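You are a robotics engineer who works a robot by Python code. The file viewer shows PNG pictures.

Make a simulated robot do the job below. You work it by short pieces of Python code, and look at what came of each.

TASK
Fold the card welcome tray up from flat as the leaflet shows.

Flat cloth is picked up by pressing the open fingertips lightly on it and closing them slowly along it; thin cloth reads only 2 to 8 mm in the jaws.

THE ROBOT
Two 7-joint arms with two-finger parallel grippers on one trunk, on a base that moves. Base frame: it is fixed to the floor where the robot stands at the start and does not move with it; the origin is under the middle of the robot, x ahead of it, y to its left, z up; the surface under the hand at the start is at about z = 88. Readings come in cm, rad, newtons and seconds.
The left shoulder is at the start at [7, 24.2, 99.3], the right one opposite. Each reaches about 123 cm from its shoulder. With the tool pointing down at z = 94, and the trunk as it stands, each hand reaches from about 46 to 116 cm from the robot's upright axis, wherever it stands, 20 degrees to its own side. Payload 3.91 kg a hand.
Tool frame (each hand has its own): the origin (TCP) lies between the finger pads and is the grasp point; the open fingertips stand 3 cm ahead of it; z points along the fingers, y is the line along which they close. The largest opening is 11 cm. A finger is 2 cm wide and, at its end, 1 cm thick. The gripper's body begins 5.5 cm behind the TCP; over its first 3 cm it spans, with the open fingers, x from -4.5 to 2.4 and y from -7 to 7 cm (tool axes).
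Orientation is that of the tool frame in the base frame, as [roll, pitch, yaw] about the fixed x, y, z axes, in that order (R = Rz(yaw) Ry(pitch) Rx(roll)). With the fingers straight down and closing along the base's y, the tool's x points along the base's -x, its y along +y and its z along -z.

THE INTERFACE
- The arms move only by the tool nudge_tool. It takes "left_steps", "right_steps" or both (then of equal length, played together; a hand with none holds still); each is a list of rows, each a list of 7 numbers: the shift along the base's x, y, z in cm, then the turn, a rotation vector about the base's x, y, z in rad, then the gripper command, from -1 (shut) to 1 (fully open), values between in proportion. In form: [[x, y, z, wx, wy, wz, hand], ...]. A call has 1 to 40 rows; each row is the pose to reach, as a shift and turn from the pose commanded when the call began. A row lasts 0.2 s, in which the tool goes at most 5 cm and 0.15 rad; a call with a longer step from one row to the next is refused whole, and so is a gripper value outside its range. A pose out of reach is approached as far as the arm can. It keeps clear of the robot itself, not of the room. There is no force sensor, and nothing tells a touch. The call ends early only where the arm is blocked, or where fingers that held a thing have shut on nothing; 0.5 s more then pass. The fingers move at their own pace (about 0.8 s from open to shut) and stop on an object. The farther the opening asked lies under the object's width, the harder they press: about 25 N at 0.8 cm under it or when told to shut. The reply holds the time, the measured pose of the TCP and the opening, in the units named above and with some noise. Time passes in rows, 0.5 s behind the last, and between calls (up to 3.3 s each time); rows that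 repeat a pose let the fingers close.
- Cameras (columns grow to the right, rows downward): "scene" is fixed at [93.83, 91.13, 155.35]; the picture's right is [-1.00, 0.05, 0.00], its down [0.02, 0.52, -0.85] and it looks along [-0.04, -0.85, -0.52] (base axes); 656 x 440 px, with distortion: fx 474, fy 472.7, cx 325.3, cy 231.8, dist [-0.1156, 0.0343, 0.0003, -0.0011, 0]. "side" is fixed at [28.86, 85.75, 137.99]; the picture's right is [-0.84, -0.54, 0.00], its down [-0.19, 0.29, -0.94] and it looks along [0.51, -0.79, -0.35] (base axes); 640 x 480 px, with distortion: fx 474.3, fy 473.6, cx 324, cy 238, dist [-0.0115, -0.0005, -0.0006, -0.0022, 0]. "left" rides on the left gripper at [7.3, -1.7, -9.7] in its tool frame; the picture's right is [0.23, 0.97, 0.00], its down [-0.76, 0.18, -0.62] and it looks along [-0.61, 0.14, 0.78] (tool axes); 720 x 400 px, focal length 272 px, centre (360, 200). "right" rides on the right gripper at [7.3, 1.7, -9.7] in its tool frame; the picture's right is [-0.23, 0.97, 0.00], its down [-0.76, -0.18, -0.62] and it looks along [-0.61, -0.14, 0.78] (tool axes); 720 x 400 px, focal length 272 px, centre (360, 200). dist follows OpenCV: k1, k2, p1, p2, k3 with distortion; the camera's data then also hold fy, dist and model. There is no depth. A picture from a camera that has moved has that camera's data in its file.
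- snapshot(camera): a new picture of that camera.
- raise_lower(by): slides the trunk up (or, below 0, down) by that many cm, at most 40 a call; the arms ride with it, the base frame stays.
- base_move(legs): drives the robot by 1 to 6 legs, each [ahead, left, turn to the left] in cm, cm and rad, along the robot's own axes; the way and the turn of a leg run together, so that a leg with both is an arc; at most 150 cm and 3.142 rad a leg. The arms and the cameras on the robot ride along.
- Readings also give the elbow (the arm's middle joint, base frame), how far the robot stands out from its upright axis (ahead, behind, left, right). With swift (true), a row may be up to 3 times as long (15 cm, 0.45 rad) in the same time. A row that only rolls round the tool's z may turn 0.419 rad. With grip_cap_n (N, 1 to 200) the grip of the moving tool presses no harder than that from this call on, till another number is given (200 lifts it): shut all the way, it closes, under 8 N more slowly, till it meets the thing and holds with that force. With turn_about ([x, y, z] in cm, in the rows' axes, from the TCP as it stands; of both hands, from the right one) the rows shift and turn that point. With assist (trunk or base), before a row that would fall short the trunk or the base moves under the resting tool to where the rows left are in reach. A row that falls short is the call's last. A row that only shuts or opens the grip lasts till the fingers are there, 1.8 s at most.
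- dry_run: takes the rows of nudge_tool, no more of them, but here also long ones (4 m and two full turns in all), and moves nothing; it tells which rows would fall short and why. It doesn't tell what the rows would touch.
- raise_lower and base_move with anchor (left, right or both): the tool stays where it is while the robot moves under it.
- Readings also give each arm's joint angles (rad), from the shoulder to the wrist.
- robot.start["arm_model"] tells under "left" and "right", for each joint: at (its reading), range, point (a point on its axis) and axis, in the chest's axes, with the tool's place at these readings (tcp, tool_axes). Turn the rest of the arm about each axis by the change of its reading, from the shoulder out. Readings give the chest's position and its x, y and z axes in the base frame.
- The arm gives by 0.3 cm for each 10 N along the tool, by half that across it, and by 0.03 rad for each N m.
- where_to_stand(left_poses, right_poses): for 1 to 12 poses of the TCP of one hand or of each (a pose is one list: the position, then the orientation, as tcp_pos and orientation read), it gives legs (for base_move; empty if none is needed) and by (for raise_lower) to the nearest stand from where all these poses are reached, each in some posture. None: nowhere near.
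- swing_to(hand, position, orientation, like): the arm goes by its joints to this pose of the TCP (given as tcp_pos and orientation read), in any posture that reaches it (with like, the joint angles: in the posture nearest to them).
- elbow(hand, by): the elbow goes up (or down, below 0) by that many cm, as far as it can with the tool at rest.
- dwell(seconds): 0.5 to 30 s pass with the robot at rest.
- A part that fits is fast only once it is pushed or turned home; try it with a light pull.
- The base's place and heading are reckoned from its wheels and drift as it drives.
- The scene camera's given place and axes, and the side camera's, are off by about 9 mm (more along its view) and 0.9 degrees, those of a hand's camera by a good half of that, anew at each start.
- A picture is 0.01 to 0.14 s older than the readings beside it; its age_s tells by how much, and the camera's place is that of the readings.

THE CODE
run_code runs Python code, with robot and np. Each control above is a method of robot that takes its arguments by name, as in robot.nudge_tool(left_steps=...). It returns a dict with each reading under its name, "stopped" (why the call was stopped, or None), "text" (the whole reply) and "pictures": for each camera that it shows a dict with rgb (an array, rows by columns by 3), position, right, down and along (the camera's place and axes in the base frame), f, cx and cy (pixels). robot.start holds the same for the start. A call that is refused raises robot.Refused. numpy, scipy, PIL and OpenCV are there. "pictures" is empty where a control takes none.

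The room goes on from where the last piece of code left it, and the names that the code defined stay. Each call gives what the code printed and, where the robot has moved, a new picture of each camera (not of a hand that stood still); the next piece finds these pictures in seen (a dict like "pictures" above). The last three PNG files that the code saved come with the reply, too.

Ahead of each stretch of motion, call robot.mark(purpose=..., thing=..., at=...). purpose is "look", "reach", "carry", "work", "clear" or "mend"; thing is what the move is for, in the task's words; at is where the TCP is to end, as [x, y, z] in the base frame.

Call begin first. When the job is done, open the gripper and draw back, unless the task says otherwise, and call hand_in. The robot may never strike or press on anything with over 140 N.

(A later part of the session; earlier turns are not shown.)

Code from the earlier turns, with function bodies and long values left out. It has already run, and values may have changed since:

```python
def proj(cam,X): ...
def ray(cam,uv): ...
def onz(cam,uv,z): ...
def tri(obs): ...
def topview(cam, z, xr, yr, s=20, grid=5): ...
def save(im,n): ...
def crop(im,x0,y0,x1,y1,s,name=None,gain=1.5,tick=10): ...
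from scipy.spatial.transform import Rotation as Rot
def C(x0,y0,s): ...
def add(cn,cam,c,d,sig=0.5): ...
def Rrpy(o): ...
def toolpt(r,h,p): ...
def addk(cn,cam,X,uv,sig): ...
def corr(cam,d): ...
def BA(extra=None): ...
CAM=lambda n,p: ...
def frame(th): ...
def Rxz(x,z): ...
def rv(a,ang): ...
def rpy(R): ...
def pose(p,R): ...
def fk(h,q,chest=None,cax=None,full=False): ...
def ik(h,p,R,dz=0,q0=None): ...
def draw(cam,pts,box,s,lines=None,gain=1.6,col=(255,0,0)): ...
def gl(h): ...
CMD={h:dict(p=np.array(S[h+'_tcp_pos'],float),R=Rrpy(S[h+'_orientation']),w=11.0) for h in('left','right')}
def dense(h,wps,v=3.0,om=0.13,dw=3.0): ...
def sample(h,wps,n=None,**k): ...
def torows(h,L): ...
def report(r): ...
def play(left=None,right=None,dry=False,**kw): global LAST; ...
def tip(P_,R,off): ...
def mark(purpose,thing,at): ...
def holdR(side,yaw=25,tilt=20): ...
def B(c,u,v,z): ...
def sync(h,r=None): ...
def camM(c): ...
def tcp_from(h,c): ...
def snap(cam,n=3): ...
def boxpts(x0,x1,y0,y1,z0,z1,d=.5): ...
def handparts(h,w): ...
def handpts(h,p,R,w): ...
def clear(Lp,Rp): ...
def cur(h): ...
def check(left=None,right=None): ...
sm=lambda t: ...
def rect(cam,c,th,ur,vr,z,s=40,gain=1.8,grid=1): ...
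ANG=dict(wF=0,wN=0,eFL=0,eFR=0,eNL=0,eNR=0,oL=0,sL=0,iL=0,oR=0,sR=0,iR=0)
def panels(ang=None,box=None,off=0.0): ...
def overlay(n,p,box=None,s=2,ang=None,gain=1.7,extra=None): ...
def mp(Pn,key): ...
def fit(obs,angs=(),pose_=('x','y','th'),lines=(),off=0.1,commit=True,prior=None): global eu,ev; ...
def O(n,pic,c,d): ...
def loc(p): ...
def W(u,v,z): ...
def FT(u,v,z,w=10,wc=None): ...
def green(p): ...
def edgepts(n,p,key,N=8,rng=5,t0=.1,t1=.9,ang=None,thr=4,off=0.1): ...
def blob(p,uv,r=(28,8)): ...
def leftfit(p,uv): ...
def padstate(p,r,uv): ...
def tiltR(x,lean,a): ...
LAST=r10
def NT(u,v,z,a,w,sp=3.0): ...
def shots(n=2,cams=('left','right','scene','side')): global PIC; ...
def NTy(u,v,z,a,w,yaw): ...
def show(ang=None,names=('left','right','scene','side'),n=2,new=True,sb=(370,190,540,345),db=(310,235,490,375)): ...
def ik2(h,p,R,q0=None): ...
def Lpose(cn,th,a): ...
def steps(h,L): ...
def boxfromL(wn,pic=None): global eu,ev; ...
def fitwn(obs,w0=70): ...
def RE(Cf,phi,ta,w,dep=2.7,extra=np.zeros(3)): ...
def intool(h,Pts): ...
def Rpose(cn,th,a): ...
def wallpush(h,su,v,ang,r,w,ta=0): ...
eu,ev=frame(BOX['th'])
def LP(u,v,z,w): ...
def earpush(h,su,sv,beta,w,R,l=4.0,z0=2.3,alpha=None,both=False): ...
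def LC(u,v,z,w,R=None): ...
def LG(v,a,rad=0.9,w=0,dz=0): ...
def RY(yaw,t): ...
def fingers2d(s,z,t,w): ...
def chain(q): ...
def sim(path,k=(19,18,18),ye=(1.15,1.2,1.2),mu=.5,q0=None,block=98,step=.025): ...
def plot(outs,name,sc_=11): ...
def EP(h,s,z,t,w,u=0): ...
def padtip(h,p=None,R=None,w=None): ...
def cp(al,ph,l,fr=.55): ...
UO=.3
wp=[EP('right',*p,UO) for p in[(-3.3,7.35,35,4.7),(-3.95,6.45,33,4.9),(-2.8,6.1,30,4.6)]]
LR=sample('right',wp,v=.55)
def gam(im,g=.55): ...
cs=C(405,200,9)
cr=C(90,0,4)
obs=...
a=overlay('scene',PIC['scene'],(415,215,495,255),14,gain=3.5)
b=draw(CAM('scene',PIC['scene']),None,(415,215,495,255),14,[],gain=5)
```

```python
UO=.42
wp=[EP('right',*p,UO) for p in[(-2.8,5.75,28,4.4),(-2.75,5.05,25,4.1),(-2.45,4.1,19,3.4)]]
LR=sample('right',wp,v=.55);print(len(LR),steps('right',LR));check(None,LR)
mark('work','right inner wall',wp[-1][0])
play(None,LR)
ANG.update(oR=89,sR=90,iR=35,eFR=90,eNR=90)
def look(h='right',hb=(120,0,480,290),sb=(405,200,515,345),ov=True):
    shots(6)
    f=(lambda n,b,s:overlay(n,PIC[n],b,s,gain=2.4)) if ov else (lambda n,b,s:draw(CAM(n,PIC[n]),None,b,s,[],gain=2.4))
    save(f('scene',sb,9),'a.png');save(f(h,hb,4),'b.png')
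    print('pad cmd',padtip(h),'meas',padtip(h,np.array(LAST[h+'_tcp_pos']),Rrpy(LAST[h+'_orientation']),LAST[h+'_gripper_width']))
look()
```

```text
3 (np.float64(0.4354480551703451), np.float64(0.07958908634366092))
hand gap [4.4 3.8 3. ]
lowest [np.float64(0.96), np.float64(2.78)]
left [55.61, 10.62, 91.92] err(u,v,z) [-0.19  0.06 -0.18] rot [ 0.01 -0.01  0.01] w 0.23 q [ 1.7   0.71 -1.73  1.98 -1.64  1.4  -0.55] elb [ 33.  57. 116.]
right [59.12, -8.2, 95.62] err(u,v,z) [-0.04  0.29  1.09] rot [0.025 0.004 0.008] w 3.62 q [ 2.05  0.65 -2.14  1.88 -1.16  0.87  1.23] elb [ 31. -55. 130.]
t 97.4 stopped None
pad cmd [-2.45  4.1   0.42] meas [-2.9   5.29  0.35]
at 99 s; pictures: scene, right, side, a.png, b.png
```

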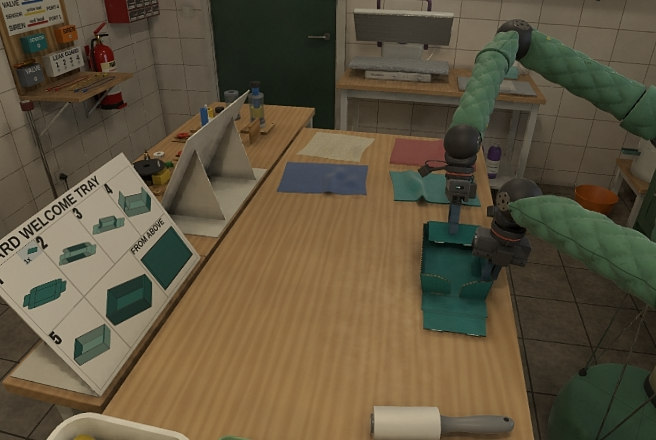

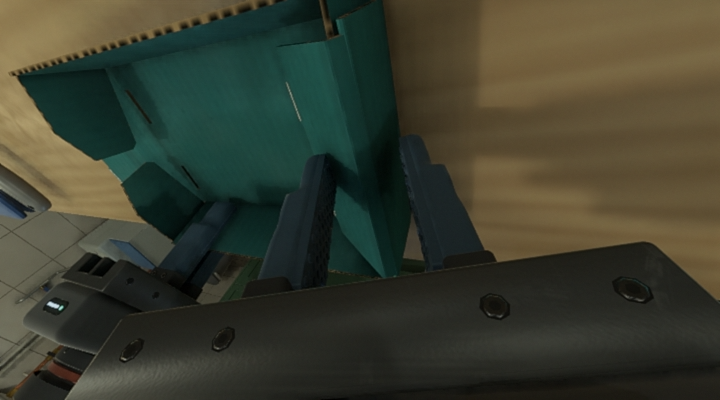

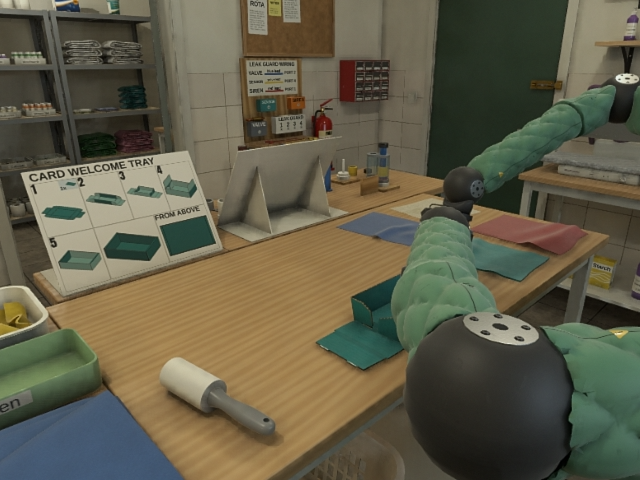

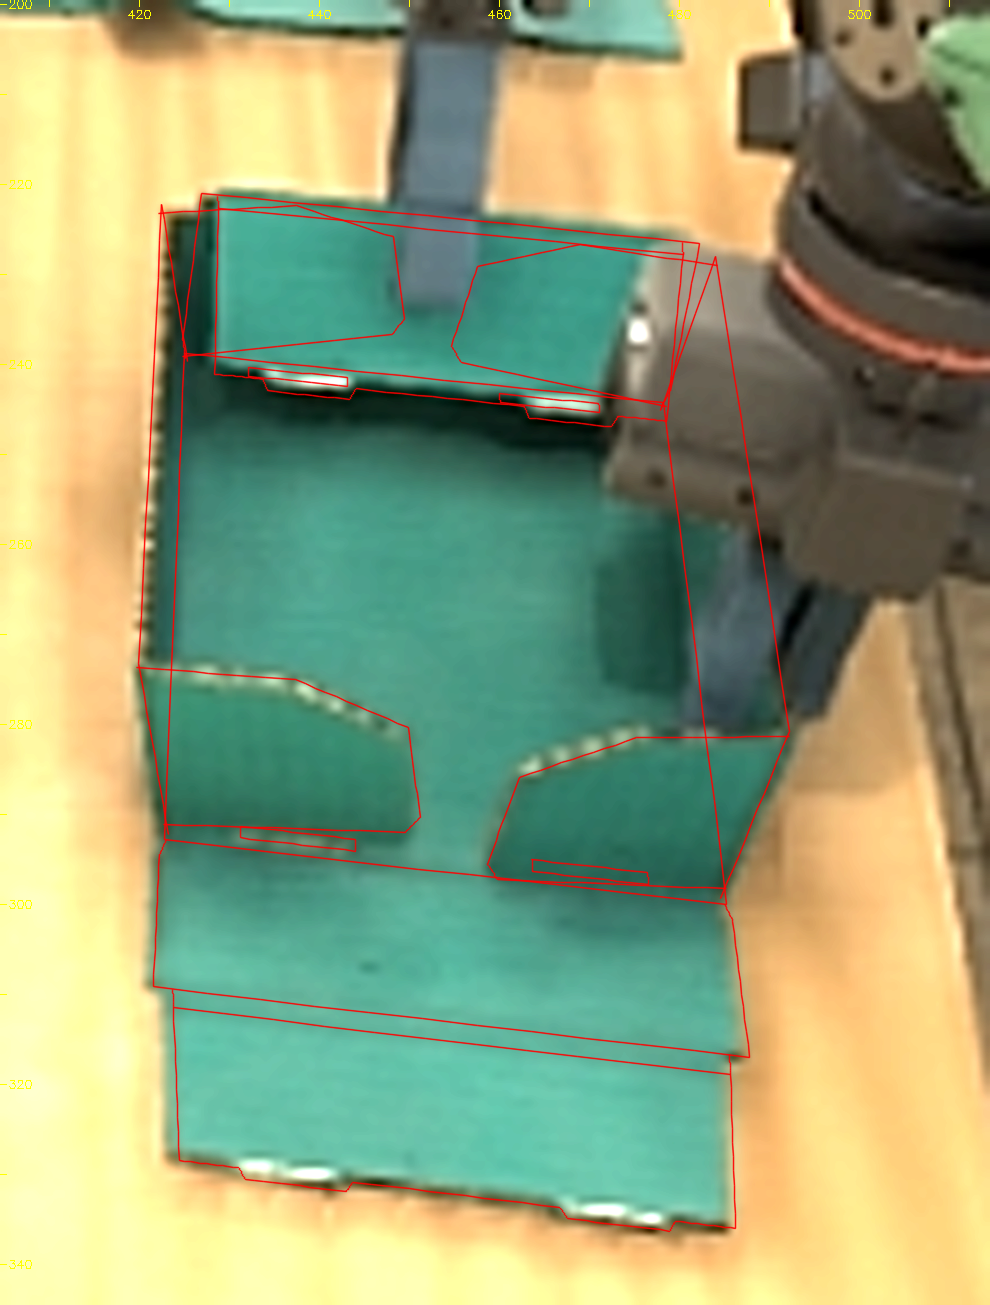

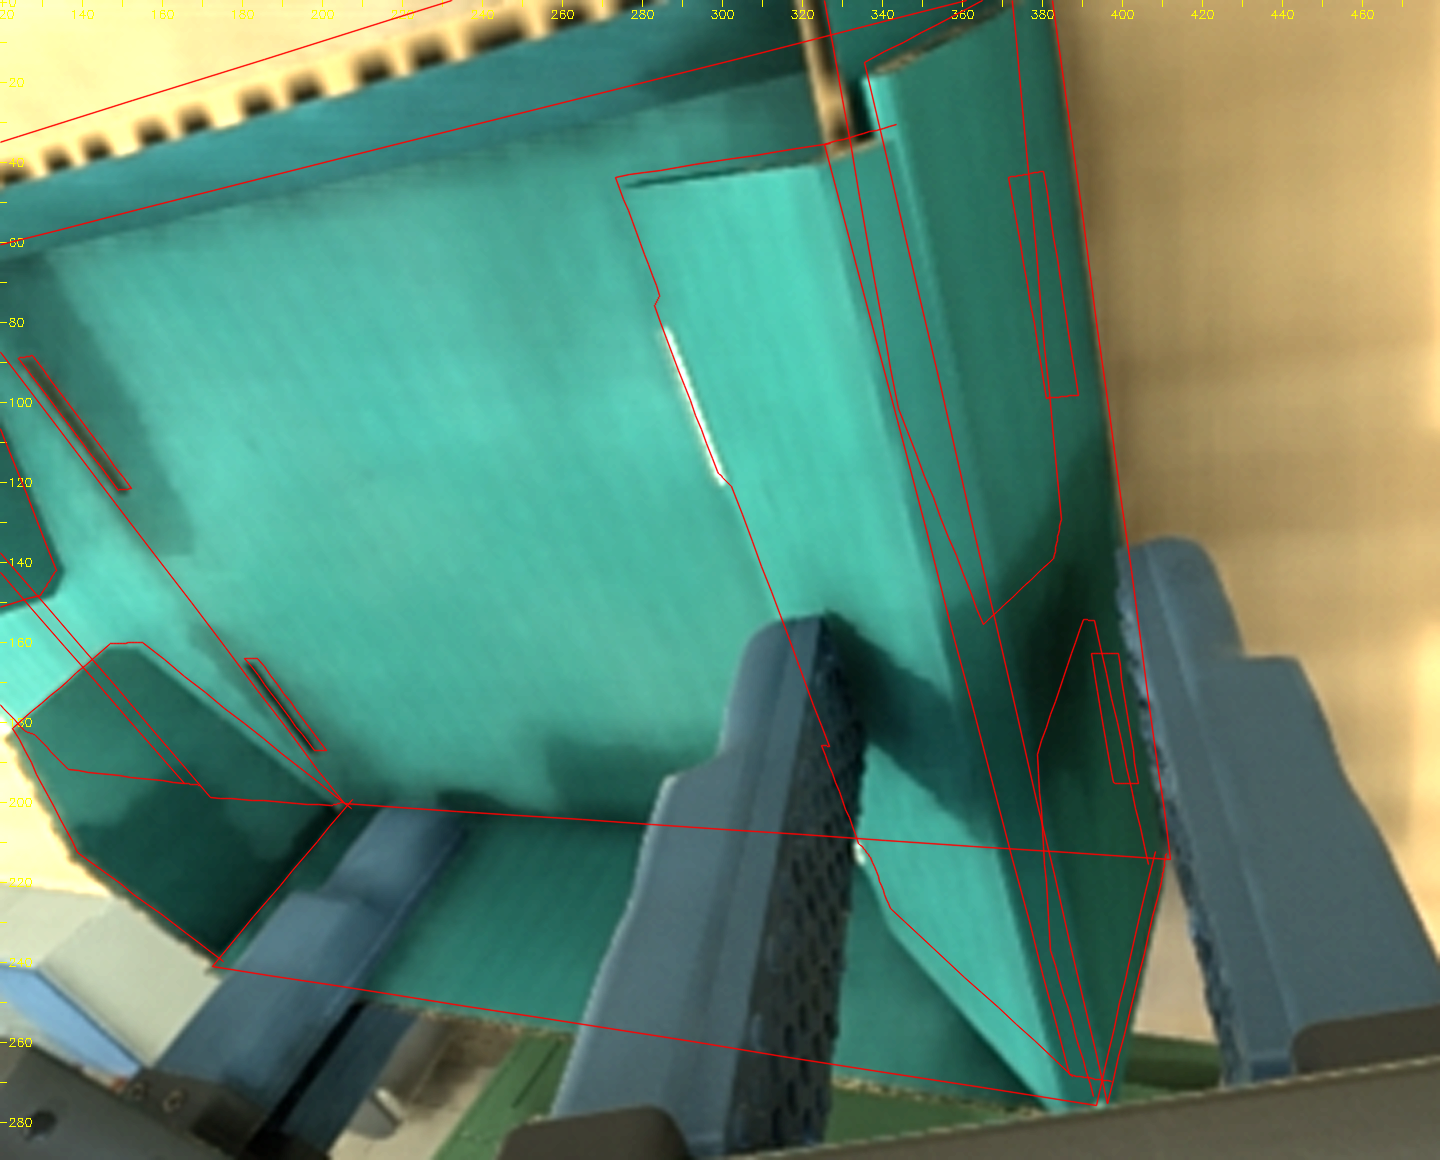

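```python
def meas(h):
    p,R=tcp_from(h,PIC[h])[:2];e=p-CMD[h]['p'];er=Rot.from_matrix(R@CMD[h]['R'].T).as_rotvec()
    print(h,'err',np.round([e@eu,e@ev,e[2]],2),np.round([er@eu,er@ev,er[2]],3),'pad',padtip(h,p,R,CMD[h]['w']))
meas('right');meas('left')
cs=C(405,200,9);cr=C(120,0,4)
obs=O('scene',PIC['scene'],cs,{('iL',1):(168,1159),('iL',10):(728,1229),('wF',2):(166,216),('wF',1):(139,673),('iR',1):(217,366),('oR',2):(202,199)})
obs+=O('right',PIC['right'],cr,{('iR',1):(622,188),('oR',2):(875,74),('iR',0):(815,160),('base',3):(345,806)})
fit(obs,('wF','oR','sR','iR'),('x','y','th'),off=0)
meas('right')
save(draw(CAM('right',PIC['right']),None,(260,0,440,290),4,[],gain=2.4),'a.png');save(overlay('right',PIC['right'],(120,0,480,290),4,gain=2.4),'b.png')
```

```text
right err [0.1  0.11 0.28] [0.006 0.004 0.009] pad [-2.58  4.39  0.49]
left err [-0.06  0.12 -0.2 ] [ 0.008 -0.007  0.007] pad [-4.01  0.78 -6.84]
c [61.203  2.353 88.15 ] th -13.64 {'ru': np.float64(0.0), 'rv': np.float64(0.0)} {'wF': 77.7, 'oR': 89.4, 'sR': 64.9, 'iR': 62.7} res [ 0.9  0.6  0.1  0.6  0.  -2.3 -0.1 -2.1 -0.   0.2  0.4 -1.3 -0.3 -0.8  0.3 -0.3 -0.3  0.9 -0.2 -1.1]
right err [0.1  0.11 0.28] [0.006 0.004 0.009] pad [-2.56  4.39  0.55]
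at 99 s; pictures: a.png, b.png
```

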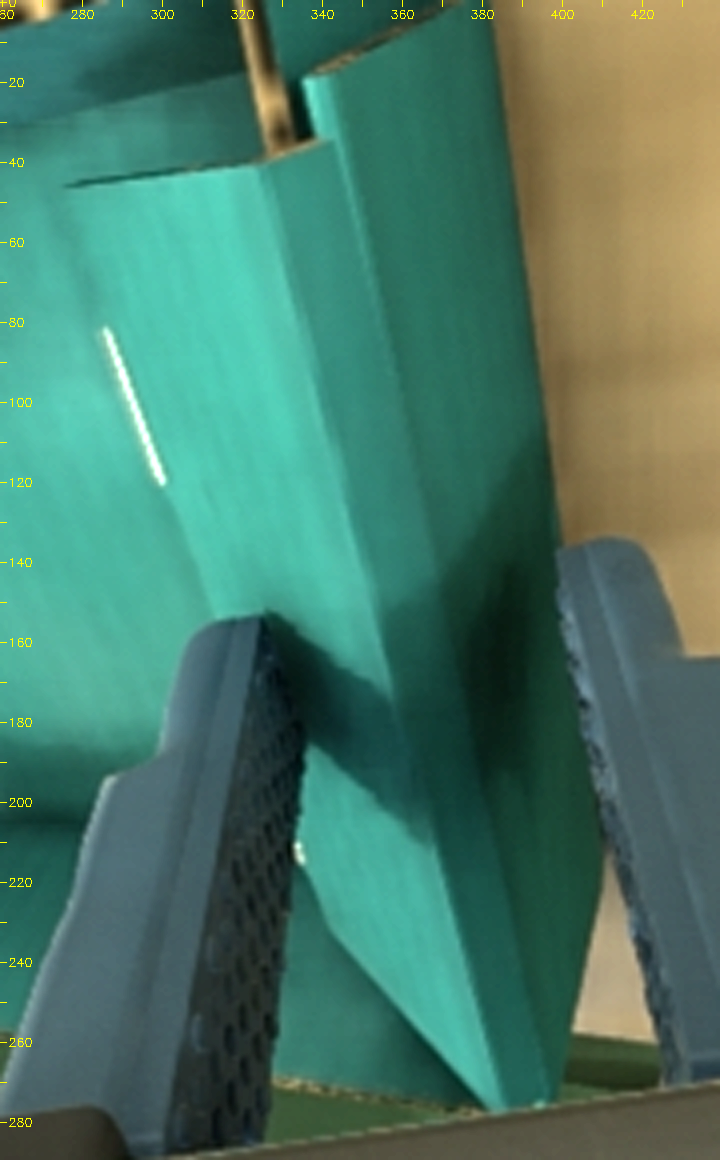

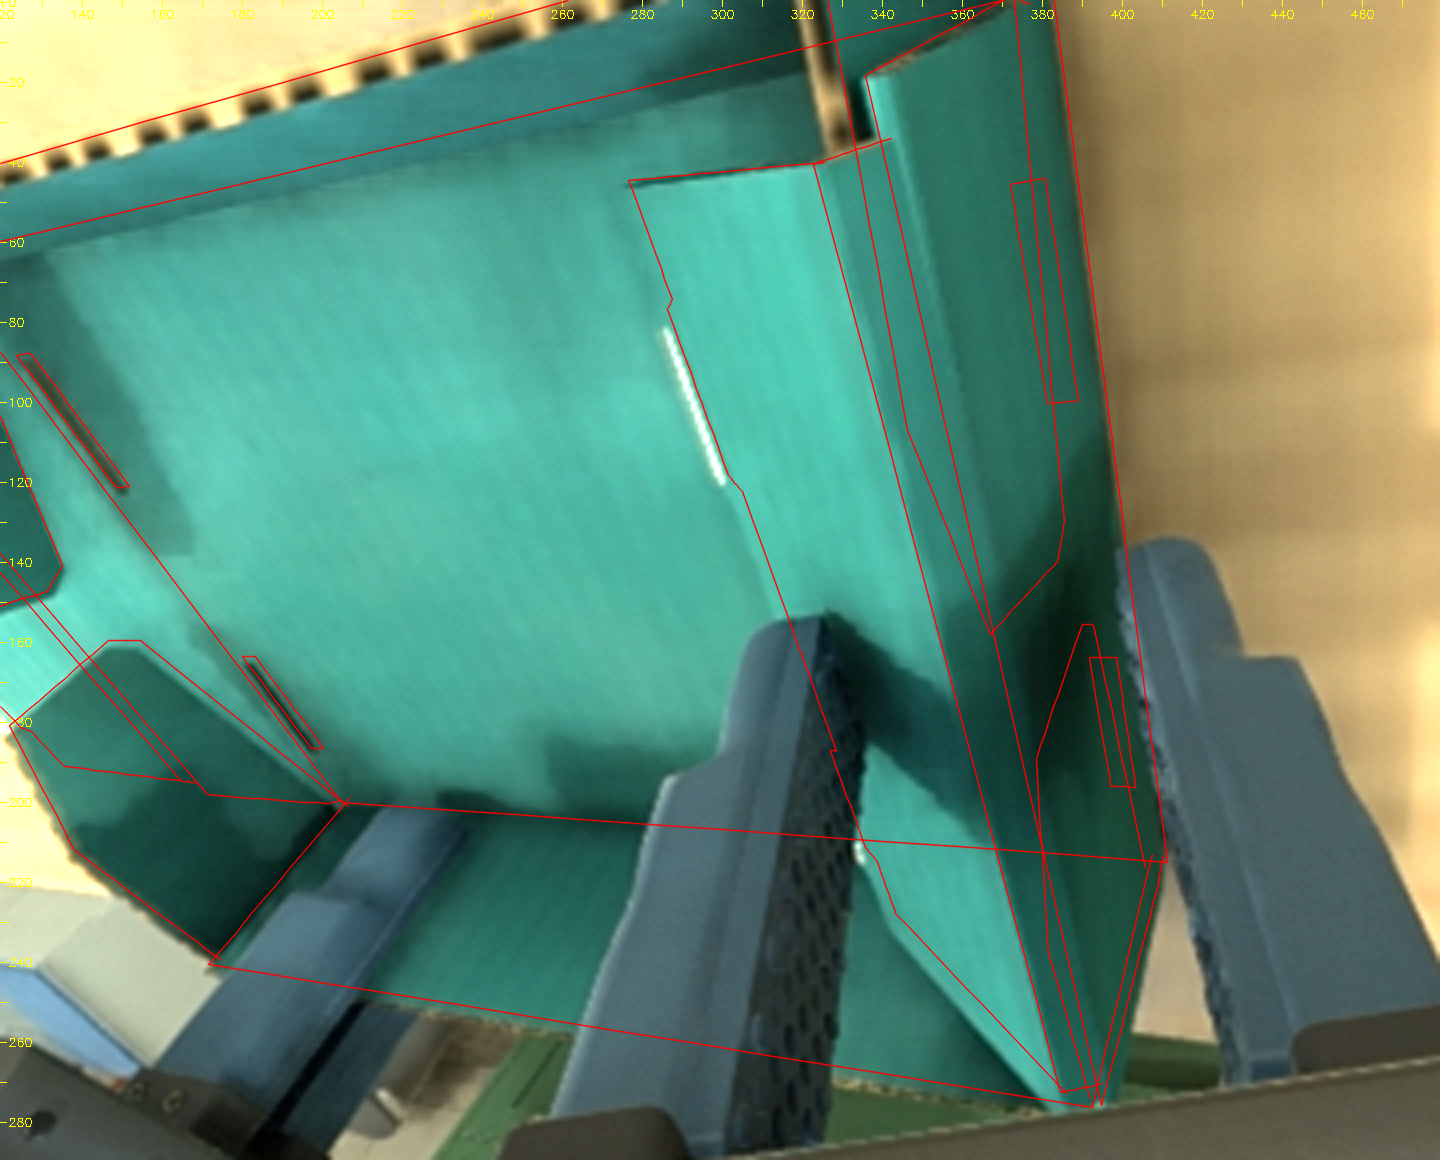

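```python
UO=.48
wp=[EP('right',*p,UO) for p in[(-2.0,3.4,13,2.7),(-1.4,2.75,7,1.8),(-.72,2.35,2,.75)]]
LR=sample('right',wp,n=6);LR+=[(LR[-1][0],LR[-1][1],.3)]*2;print(len(LR),steps('right',LR));check(None,LR)
mark('work','right inner wall',wp[-1][0])
play(None,LR)
ANG.update(oR=90,sR=90,iR=90);look(ov=False);meas('right');print(LAST['text'])
```

```text
8 (np.float64(0.1995970046788518), np.float64(0.0494818883707893))
hand gap [2.7 2.4 2.1 1.8 1.4 1.2 1.2 1.2]
lowest [np.float64(0.96), np.float64(2.39)]
left [55.79, 10.48, 91.93] err(u,v,z) [ 0.02 -0.04 -0.17] rot [ 0.009 -0.012  0.005] w 0.23 q [ 1.7   0.71 -1.72  1.98 -1.64  1.4  -0.55] elb [ 33.  57. 116.]
right [59.27, -7.65, 94.53] err(u,v,z) [0.   0.46 1.04] rot [0.014 0.01  0.001] w 1.9 q [ 2.09  0.5  -2.21  1.82 -1.16  1.09  1.31] elb [ 33. -47. 134.]
t 100.7 stopped None
pad cmd [-0.5   2.34  0.48] meas [-1.8   3.43  0.45]
right err [0.04 0.25 0.75] [0.003 0.006 0.002] pad [-0.75  3.1   0.5 ]
time: 100.7
left_tcp_pos: [55.79, 10.48, 91.93]
left_orientation: [-3.008, 0.009, -1.819]
left_gripper_width: 0.23
left_joint angles: [1.695, 0.714, -1.724, 1.976, -1.639, 1.403, -0.55]
left_elbow: [33.13, 56.88, 116.44]
right_tcp_pos: [59.27, -7.65, 94.53]
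right_orientation: [-3.093, 0.01, -0.237]
right_gripper_width: 1.9
right_joint angles: [2.094, 0.499, -2.21, 1.82, -1.164, 1.086, 1.312]
right_elbow: [33.43, -47.43, 134.38]
right joints allow a turn about the tool's z of: [1.92, -4.363]
trunk travel left (down, up): [-56.1, 37.9]
robot x, y, heading: [-17.27, -0.09, -0.0]
stands out: [85.4, 27.0, 65.3, 56.8]
chest position: [-15.77, 0.05, 111.46]
chest axes: [[1.0, -0.0001, -0.0088], [0.0001, 1.0, -0.001], [0.0088, 0.001, 1.0]]
at 103 s; pictures: scene, right, side, a.png, b.png
```

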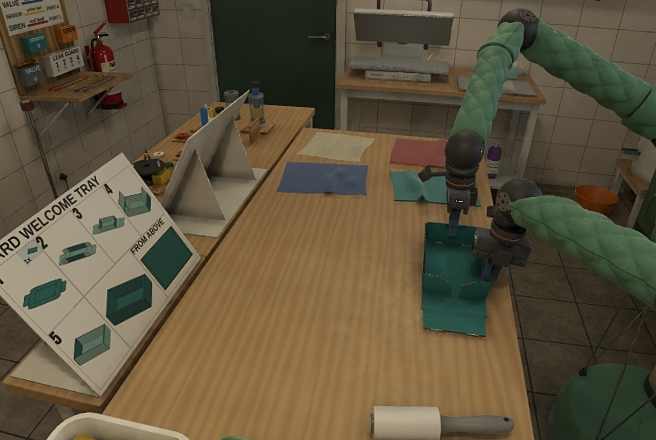

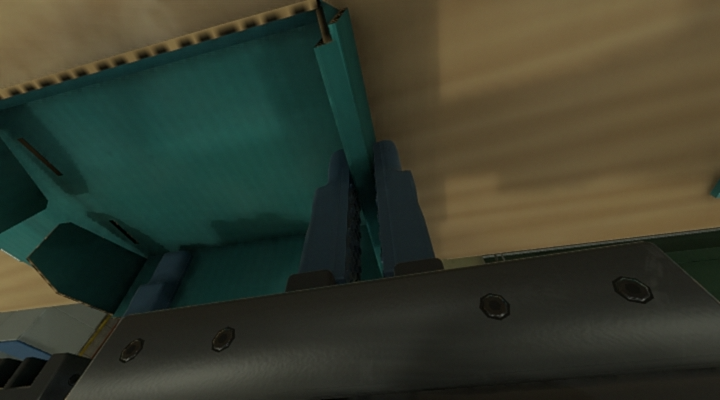

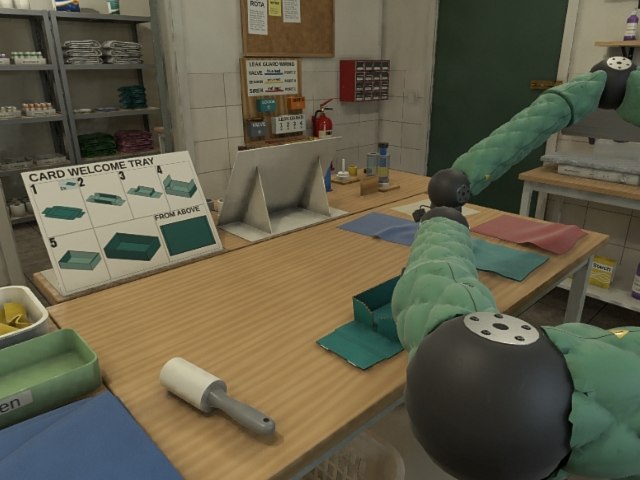

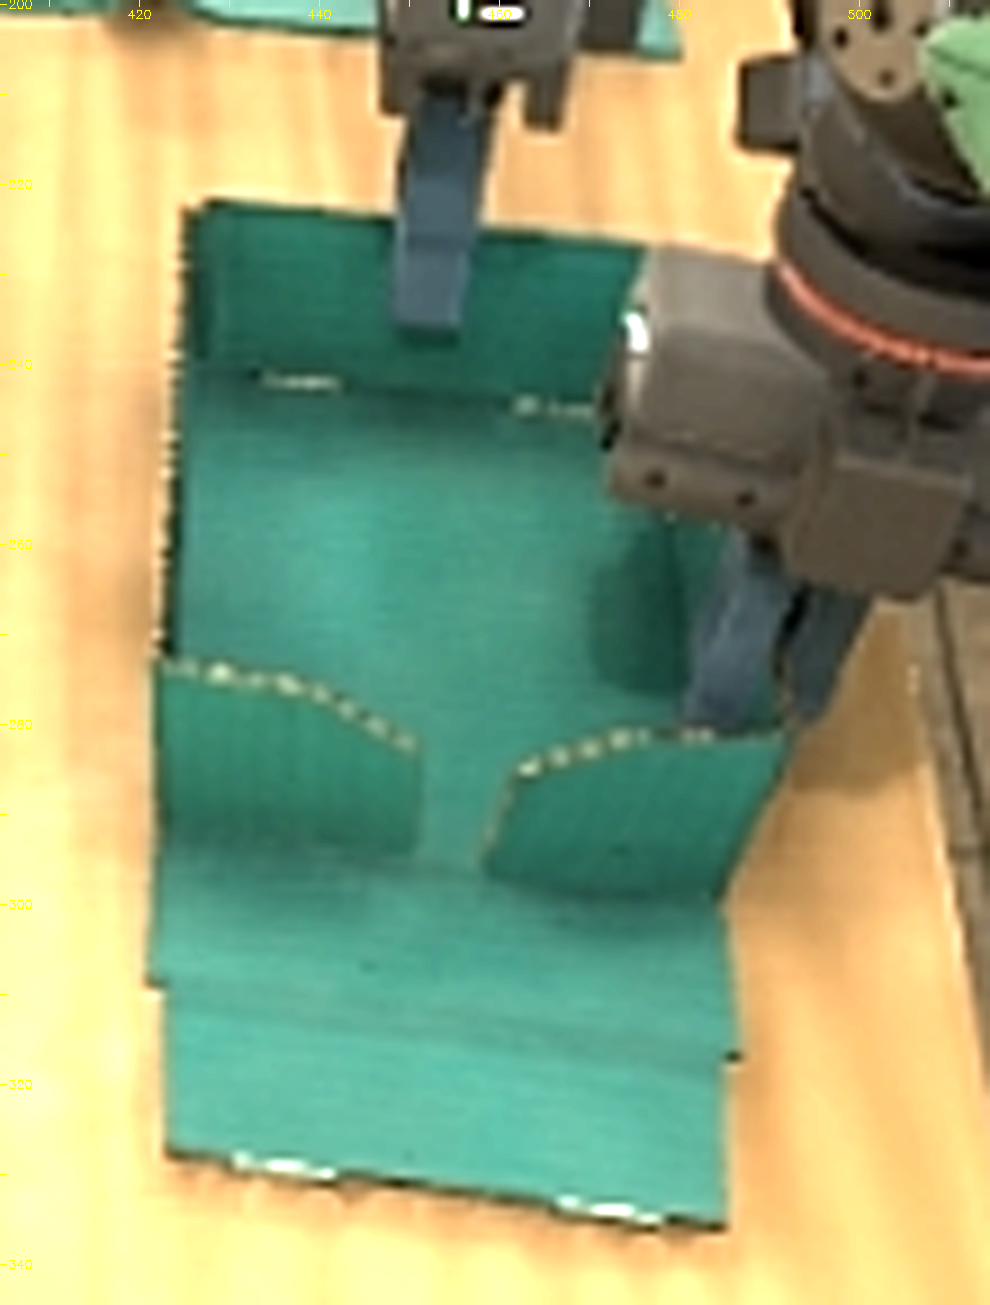

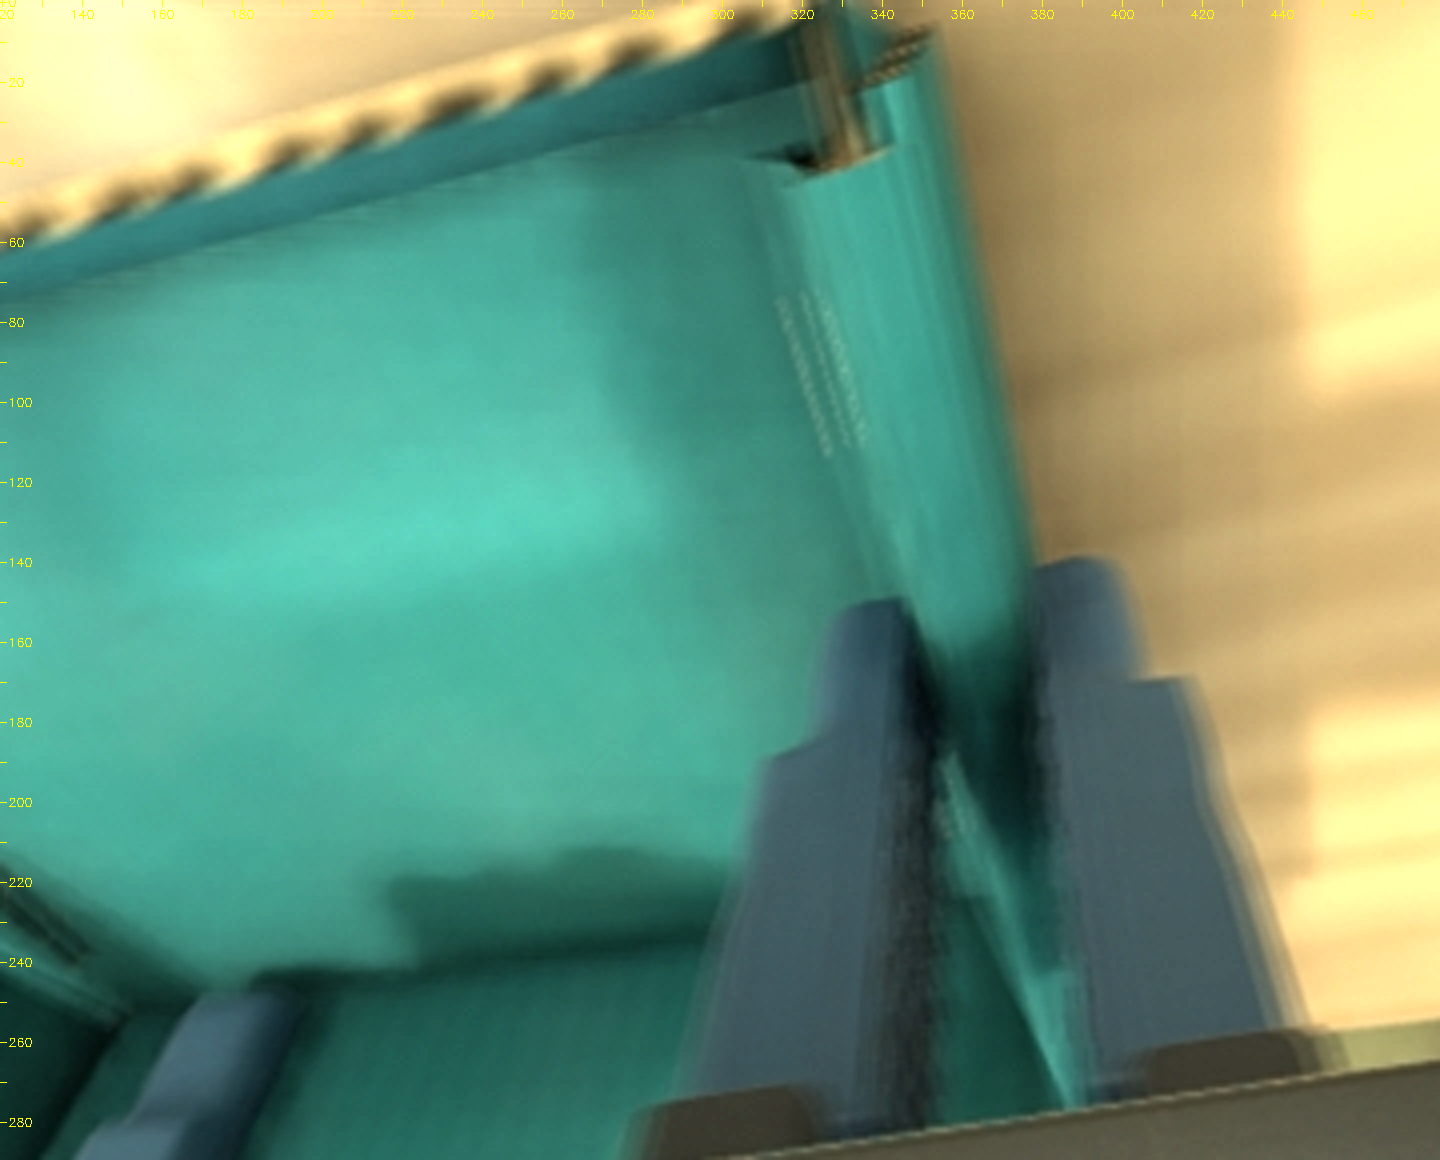

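```python
shots(6);meas('right');meas('left')
a=overlay('scene',PIC['scene'],(415,215,495,255),14,gain=2.5);b=draw(CAM('scene',PIC['scene']),None,(415,215,495,255),14,[],gain=2.5)
save(np.vstack([a,b]),'a.png')
save(np.hstack([draw(CAM('right',PIC['right']),None,(270,0,450,290),4,[],gain=2.4),overlay('right',PIC['right'],(270,0,450,290),4,gain=2.4)]),'b.png')
r=robot.snapshot(camera='right');print(r['text'])
```

```text
right err [0.04 0.13 0.58] [-0.001  0.007  0.002] pad [-0.62  2.92  0.5 ]
left err [ 0.01  0.07 -0.02] [ 0.007 -0.005  0.006] pad [-4.14  0.96 -6.8 ]
taken
at 103 s; pictures: a.png, b.png
```

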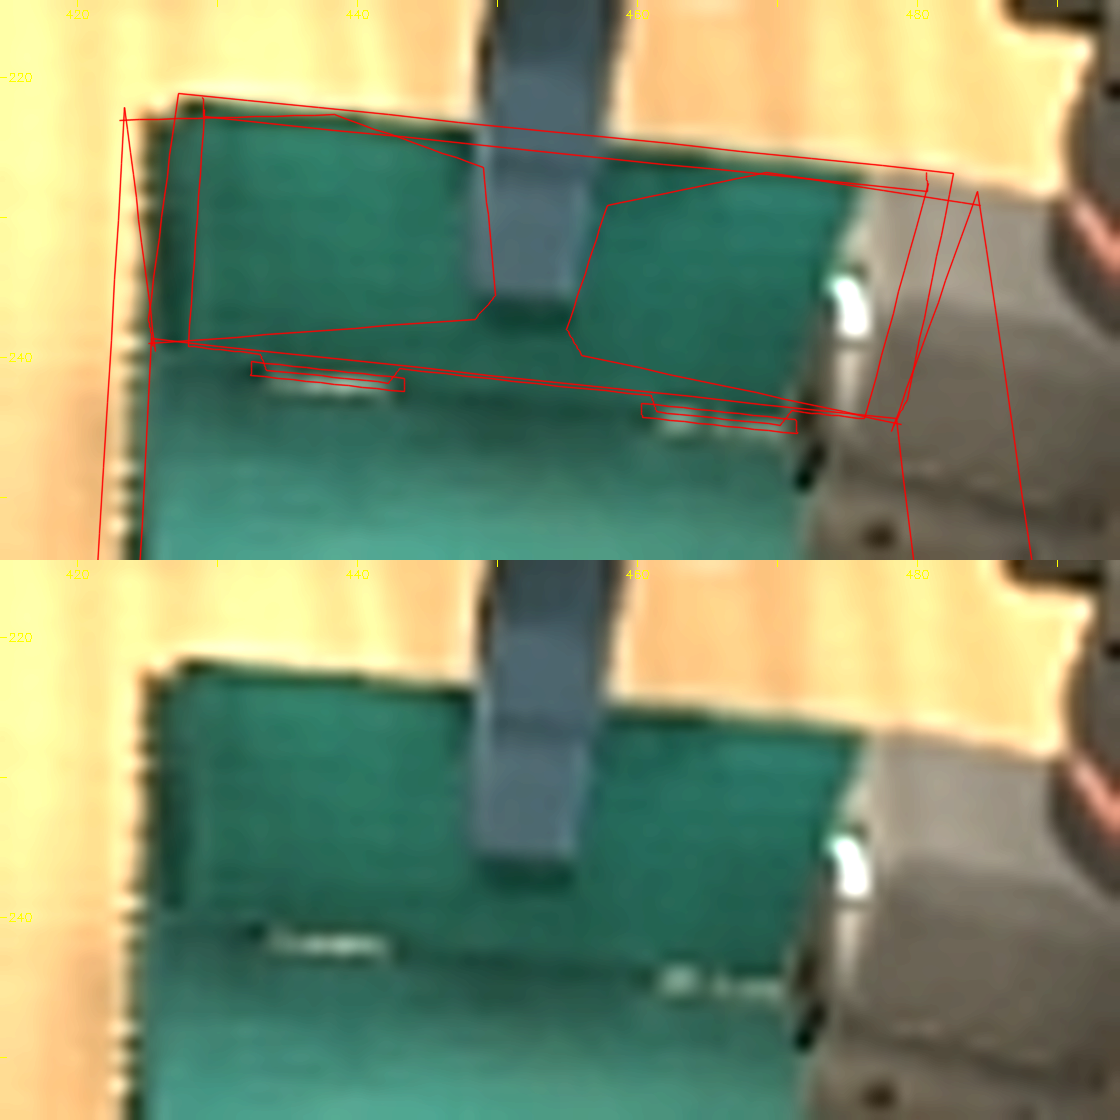

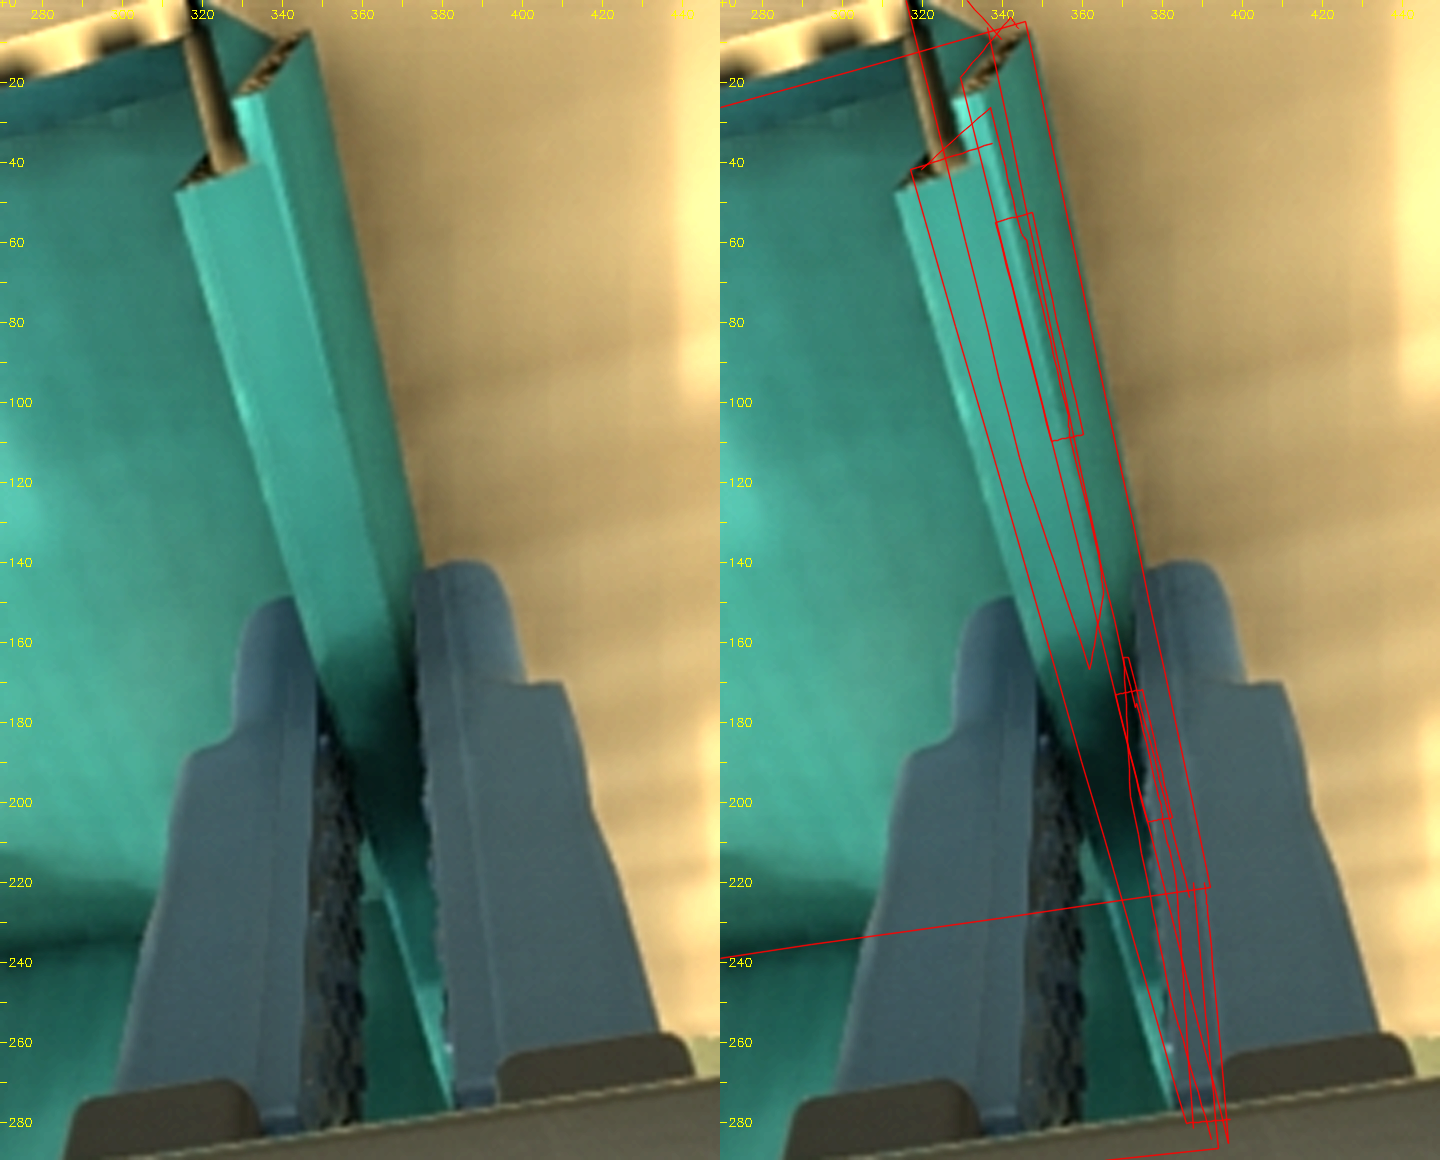

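```python
p,R,w=cur('right');P1=(p+[0,0,.7],R,0)
mark('work','right inner wall',P1[0])
play(None,[P1]*4)
def close_look(h='right',sb=(415,215,495,255),hb=(270,0,450,290)):
    shots(3);shots(6);meas(h)
    a=overlay('scene',PIC['scene'],sb,14,gain=2.5);b=draw(CAM('scene',PIC['scene']),None,sb,14,[],gain=2.5)
    save(np.vstack([a,b]),'a.png')
    save(np.hstack([draw(CAM(h,PIC[h]),None,hb,4,[],gain=2.4),overlay(h,PIC[h],hb,4,gain=2.4)]),'b.png')
close_look();print(LAST['text'][-300:],[k for k in LAST])
```

```text
left [55.79, 10.52, 92.14] err(u,v,z) [0.01 0.   0.04] rot [ 0.009 -0.007  0.005] w 0.23 q [ 1.7   0.72 -1.72  1.98 -1.63  1.41 -0.55] elb [ 33.  57. 116.]
right [59.1, -7.87, 94.18] err(u,v,z) [-0.11  0.21 -0.01] rot [-0.011  0.01   0.001] w 0.86 q [ 2.11  0.48 -2.23  1.82 -1.16  1.09  1.32] elb [ 34. -47. 135.]
t 103.9 stopped None
right err [0.01 0.32 0.  ] [-0.011  0.006 -0.001] pad [-0.63  3.04  0.47]
w a turn about the tool's z of: [1.92, -4.363]
trunk travel left (down, up): [-56.1, 37.9]
robot x, y, heading: [-17.27, -0.08, -0.0]
stands out: [85.4, 27.0, 65.4, 56.2]
chest position: [-15.74, 0.08, 111.46]
chest axes: [[0.9999, 0.0001, -0.0103], [-0.0001, 1.0, -0.0005], [0.0103, 0.0005, 0.9999]] ['stopped', 'text', 'time', 'left_tcp_pos', 'left_orientation', 'left_gripper_width', 'left_joint angles', 'left_elbow', 'right_tcp_pos', 'right_orientation', 'right_gripper_width', 'right_joint angles', 'right_elbow', "right joints allow a turn about the tool's z of", 'trunk travel left (down, up)', 'robot x, y, heading', 'stands out', 'chest position', 'chest axes', 'pictures']
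at 104 s; pictures: scene, side, a.png, b.png
```

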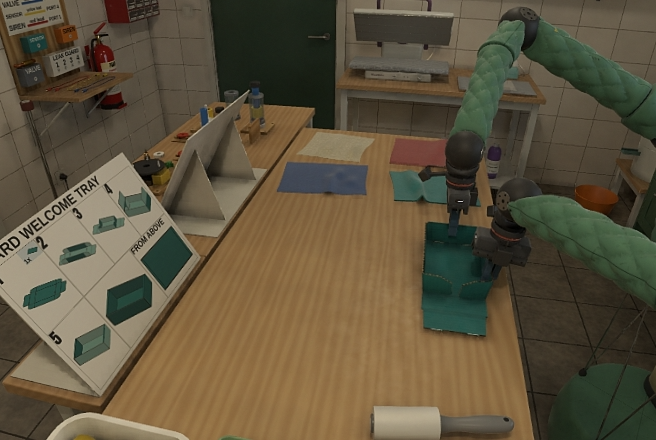

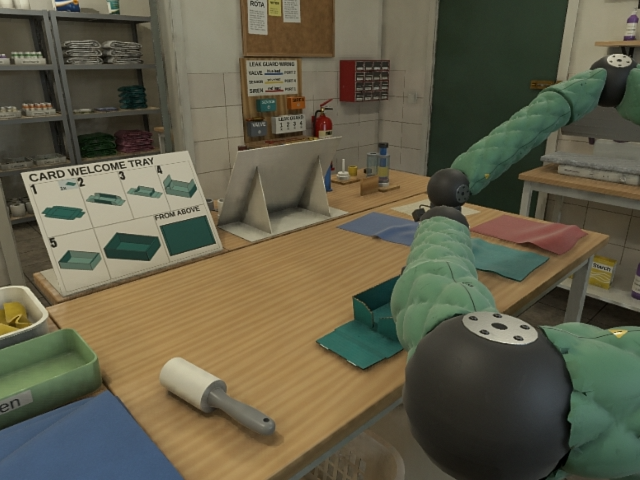

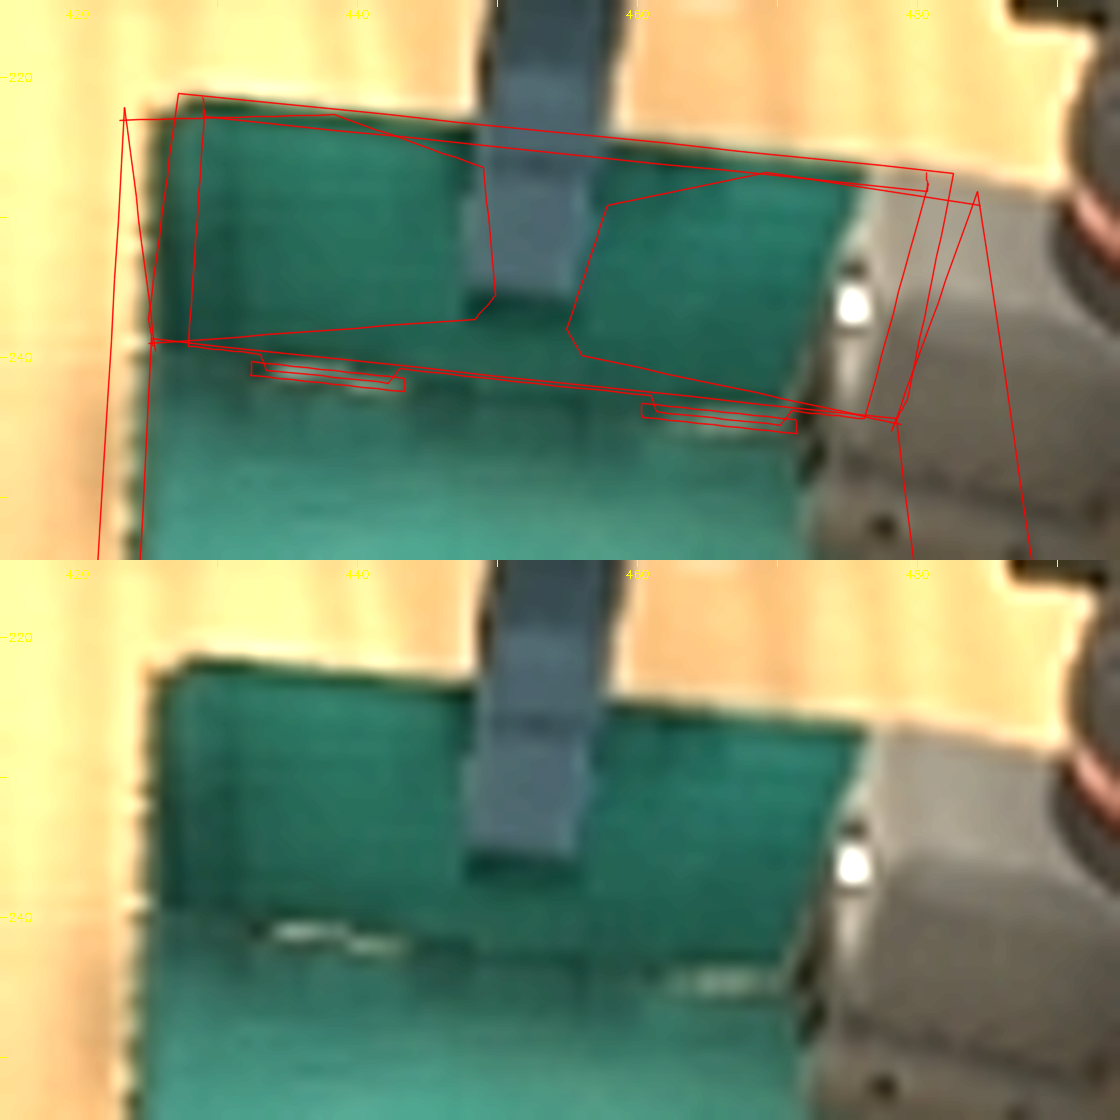

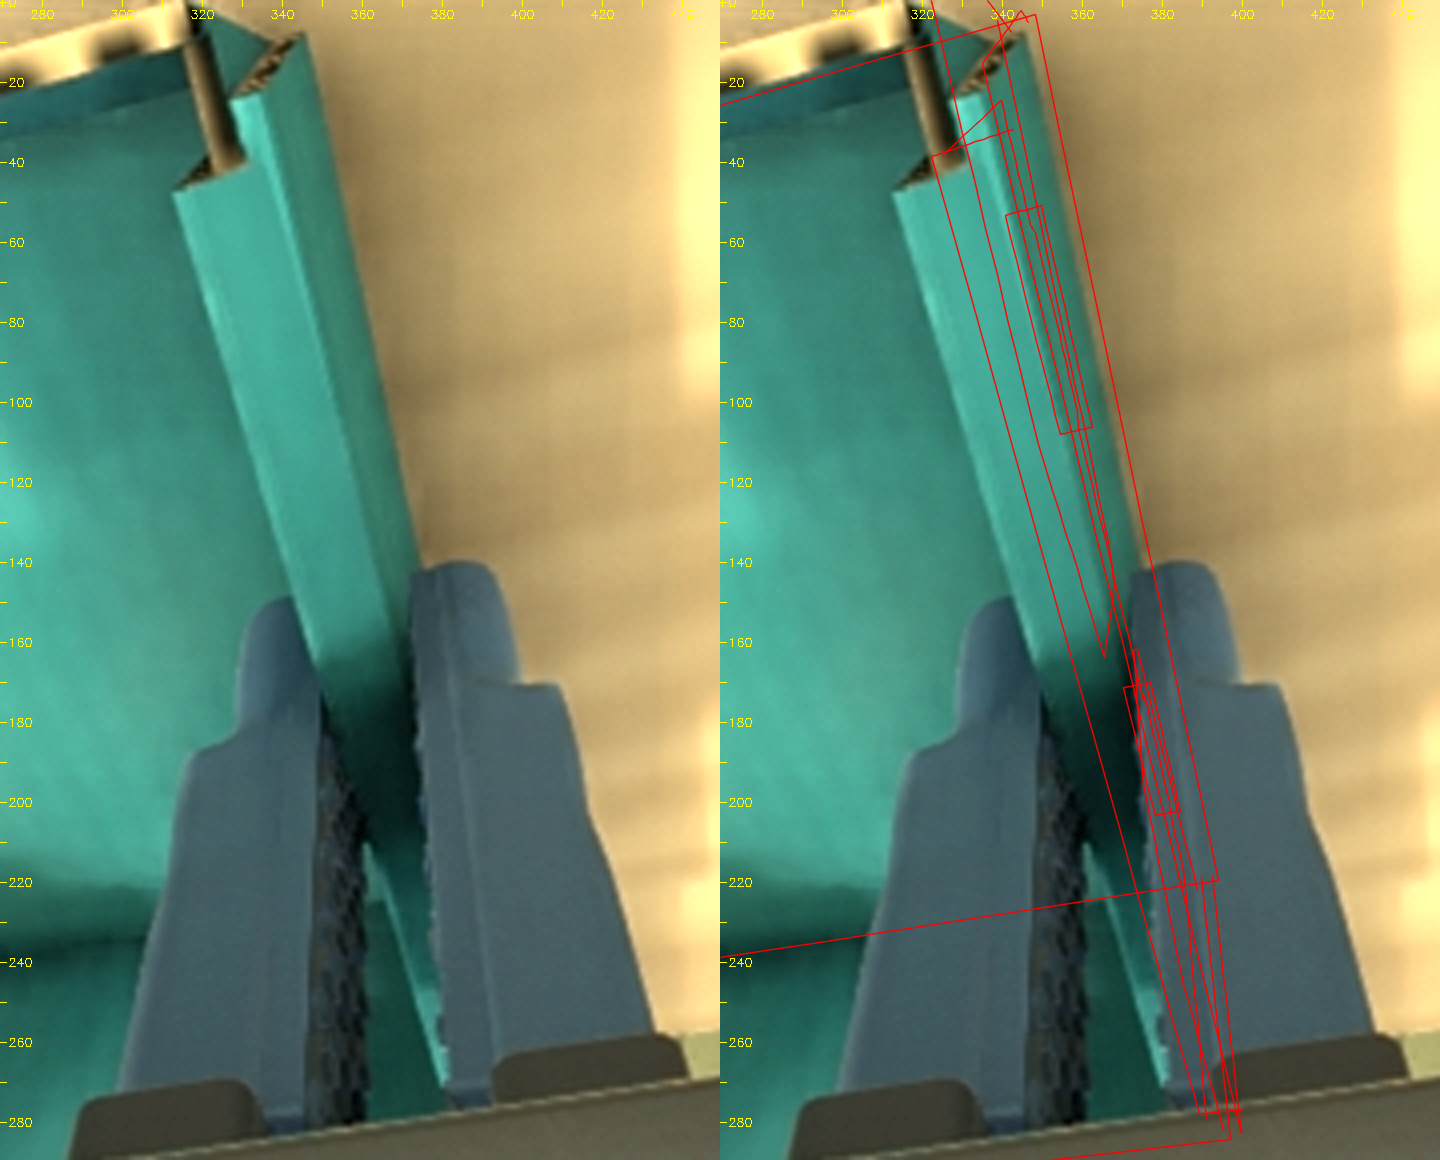

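```python
p,R,w=cur('right');p=p+ev*.2
L=[(p+[0,0,-.55],R,0),(p+[0,0,-.55],R,0),(p+[0,0,-.1],R,0),(p,R,2.4),(p,R,2.4)]
mark('work','right inner wall',p)
play(None,L)
close_look()
```

```text
left [55.77, 10.64, 92.07] err(u,v,z) [-0.04  0.11 -0.03] rot [ 0.004 -0.004 -0.   ] w 0.23 q [ 1.7   0.72 -1.72  1.98 -1.63  1.4  -0.56] elb [ 33.  57. 116.]
right [59.18, -7.68, 94.19] err(u,v,z) [-0.08  0.21  0.  ] rot [-0.005  0.011  0.002] w 2.46 q [ 2.1   0.49 -2.22  1.82 -1.16  1.09  1.31] elb [ 34. -47. 135.]
t 105.1 stopped None
right err [-0.07  0.31 -0.11] [-0.004  0.009  0.   ] pad [-2.04  2.96  0.38]
at 105 s; pictures: scene, right, side, a.png, b.png
```

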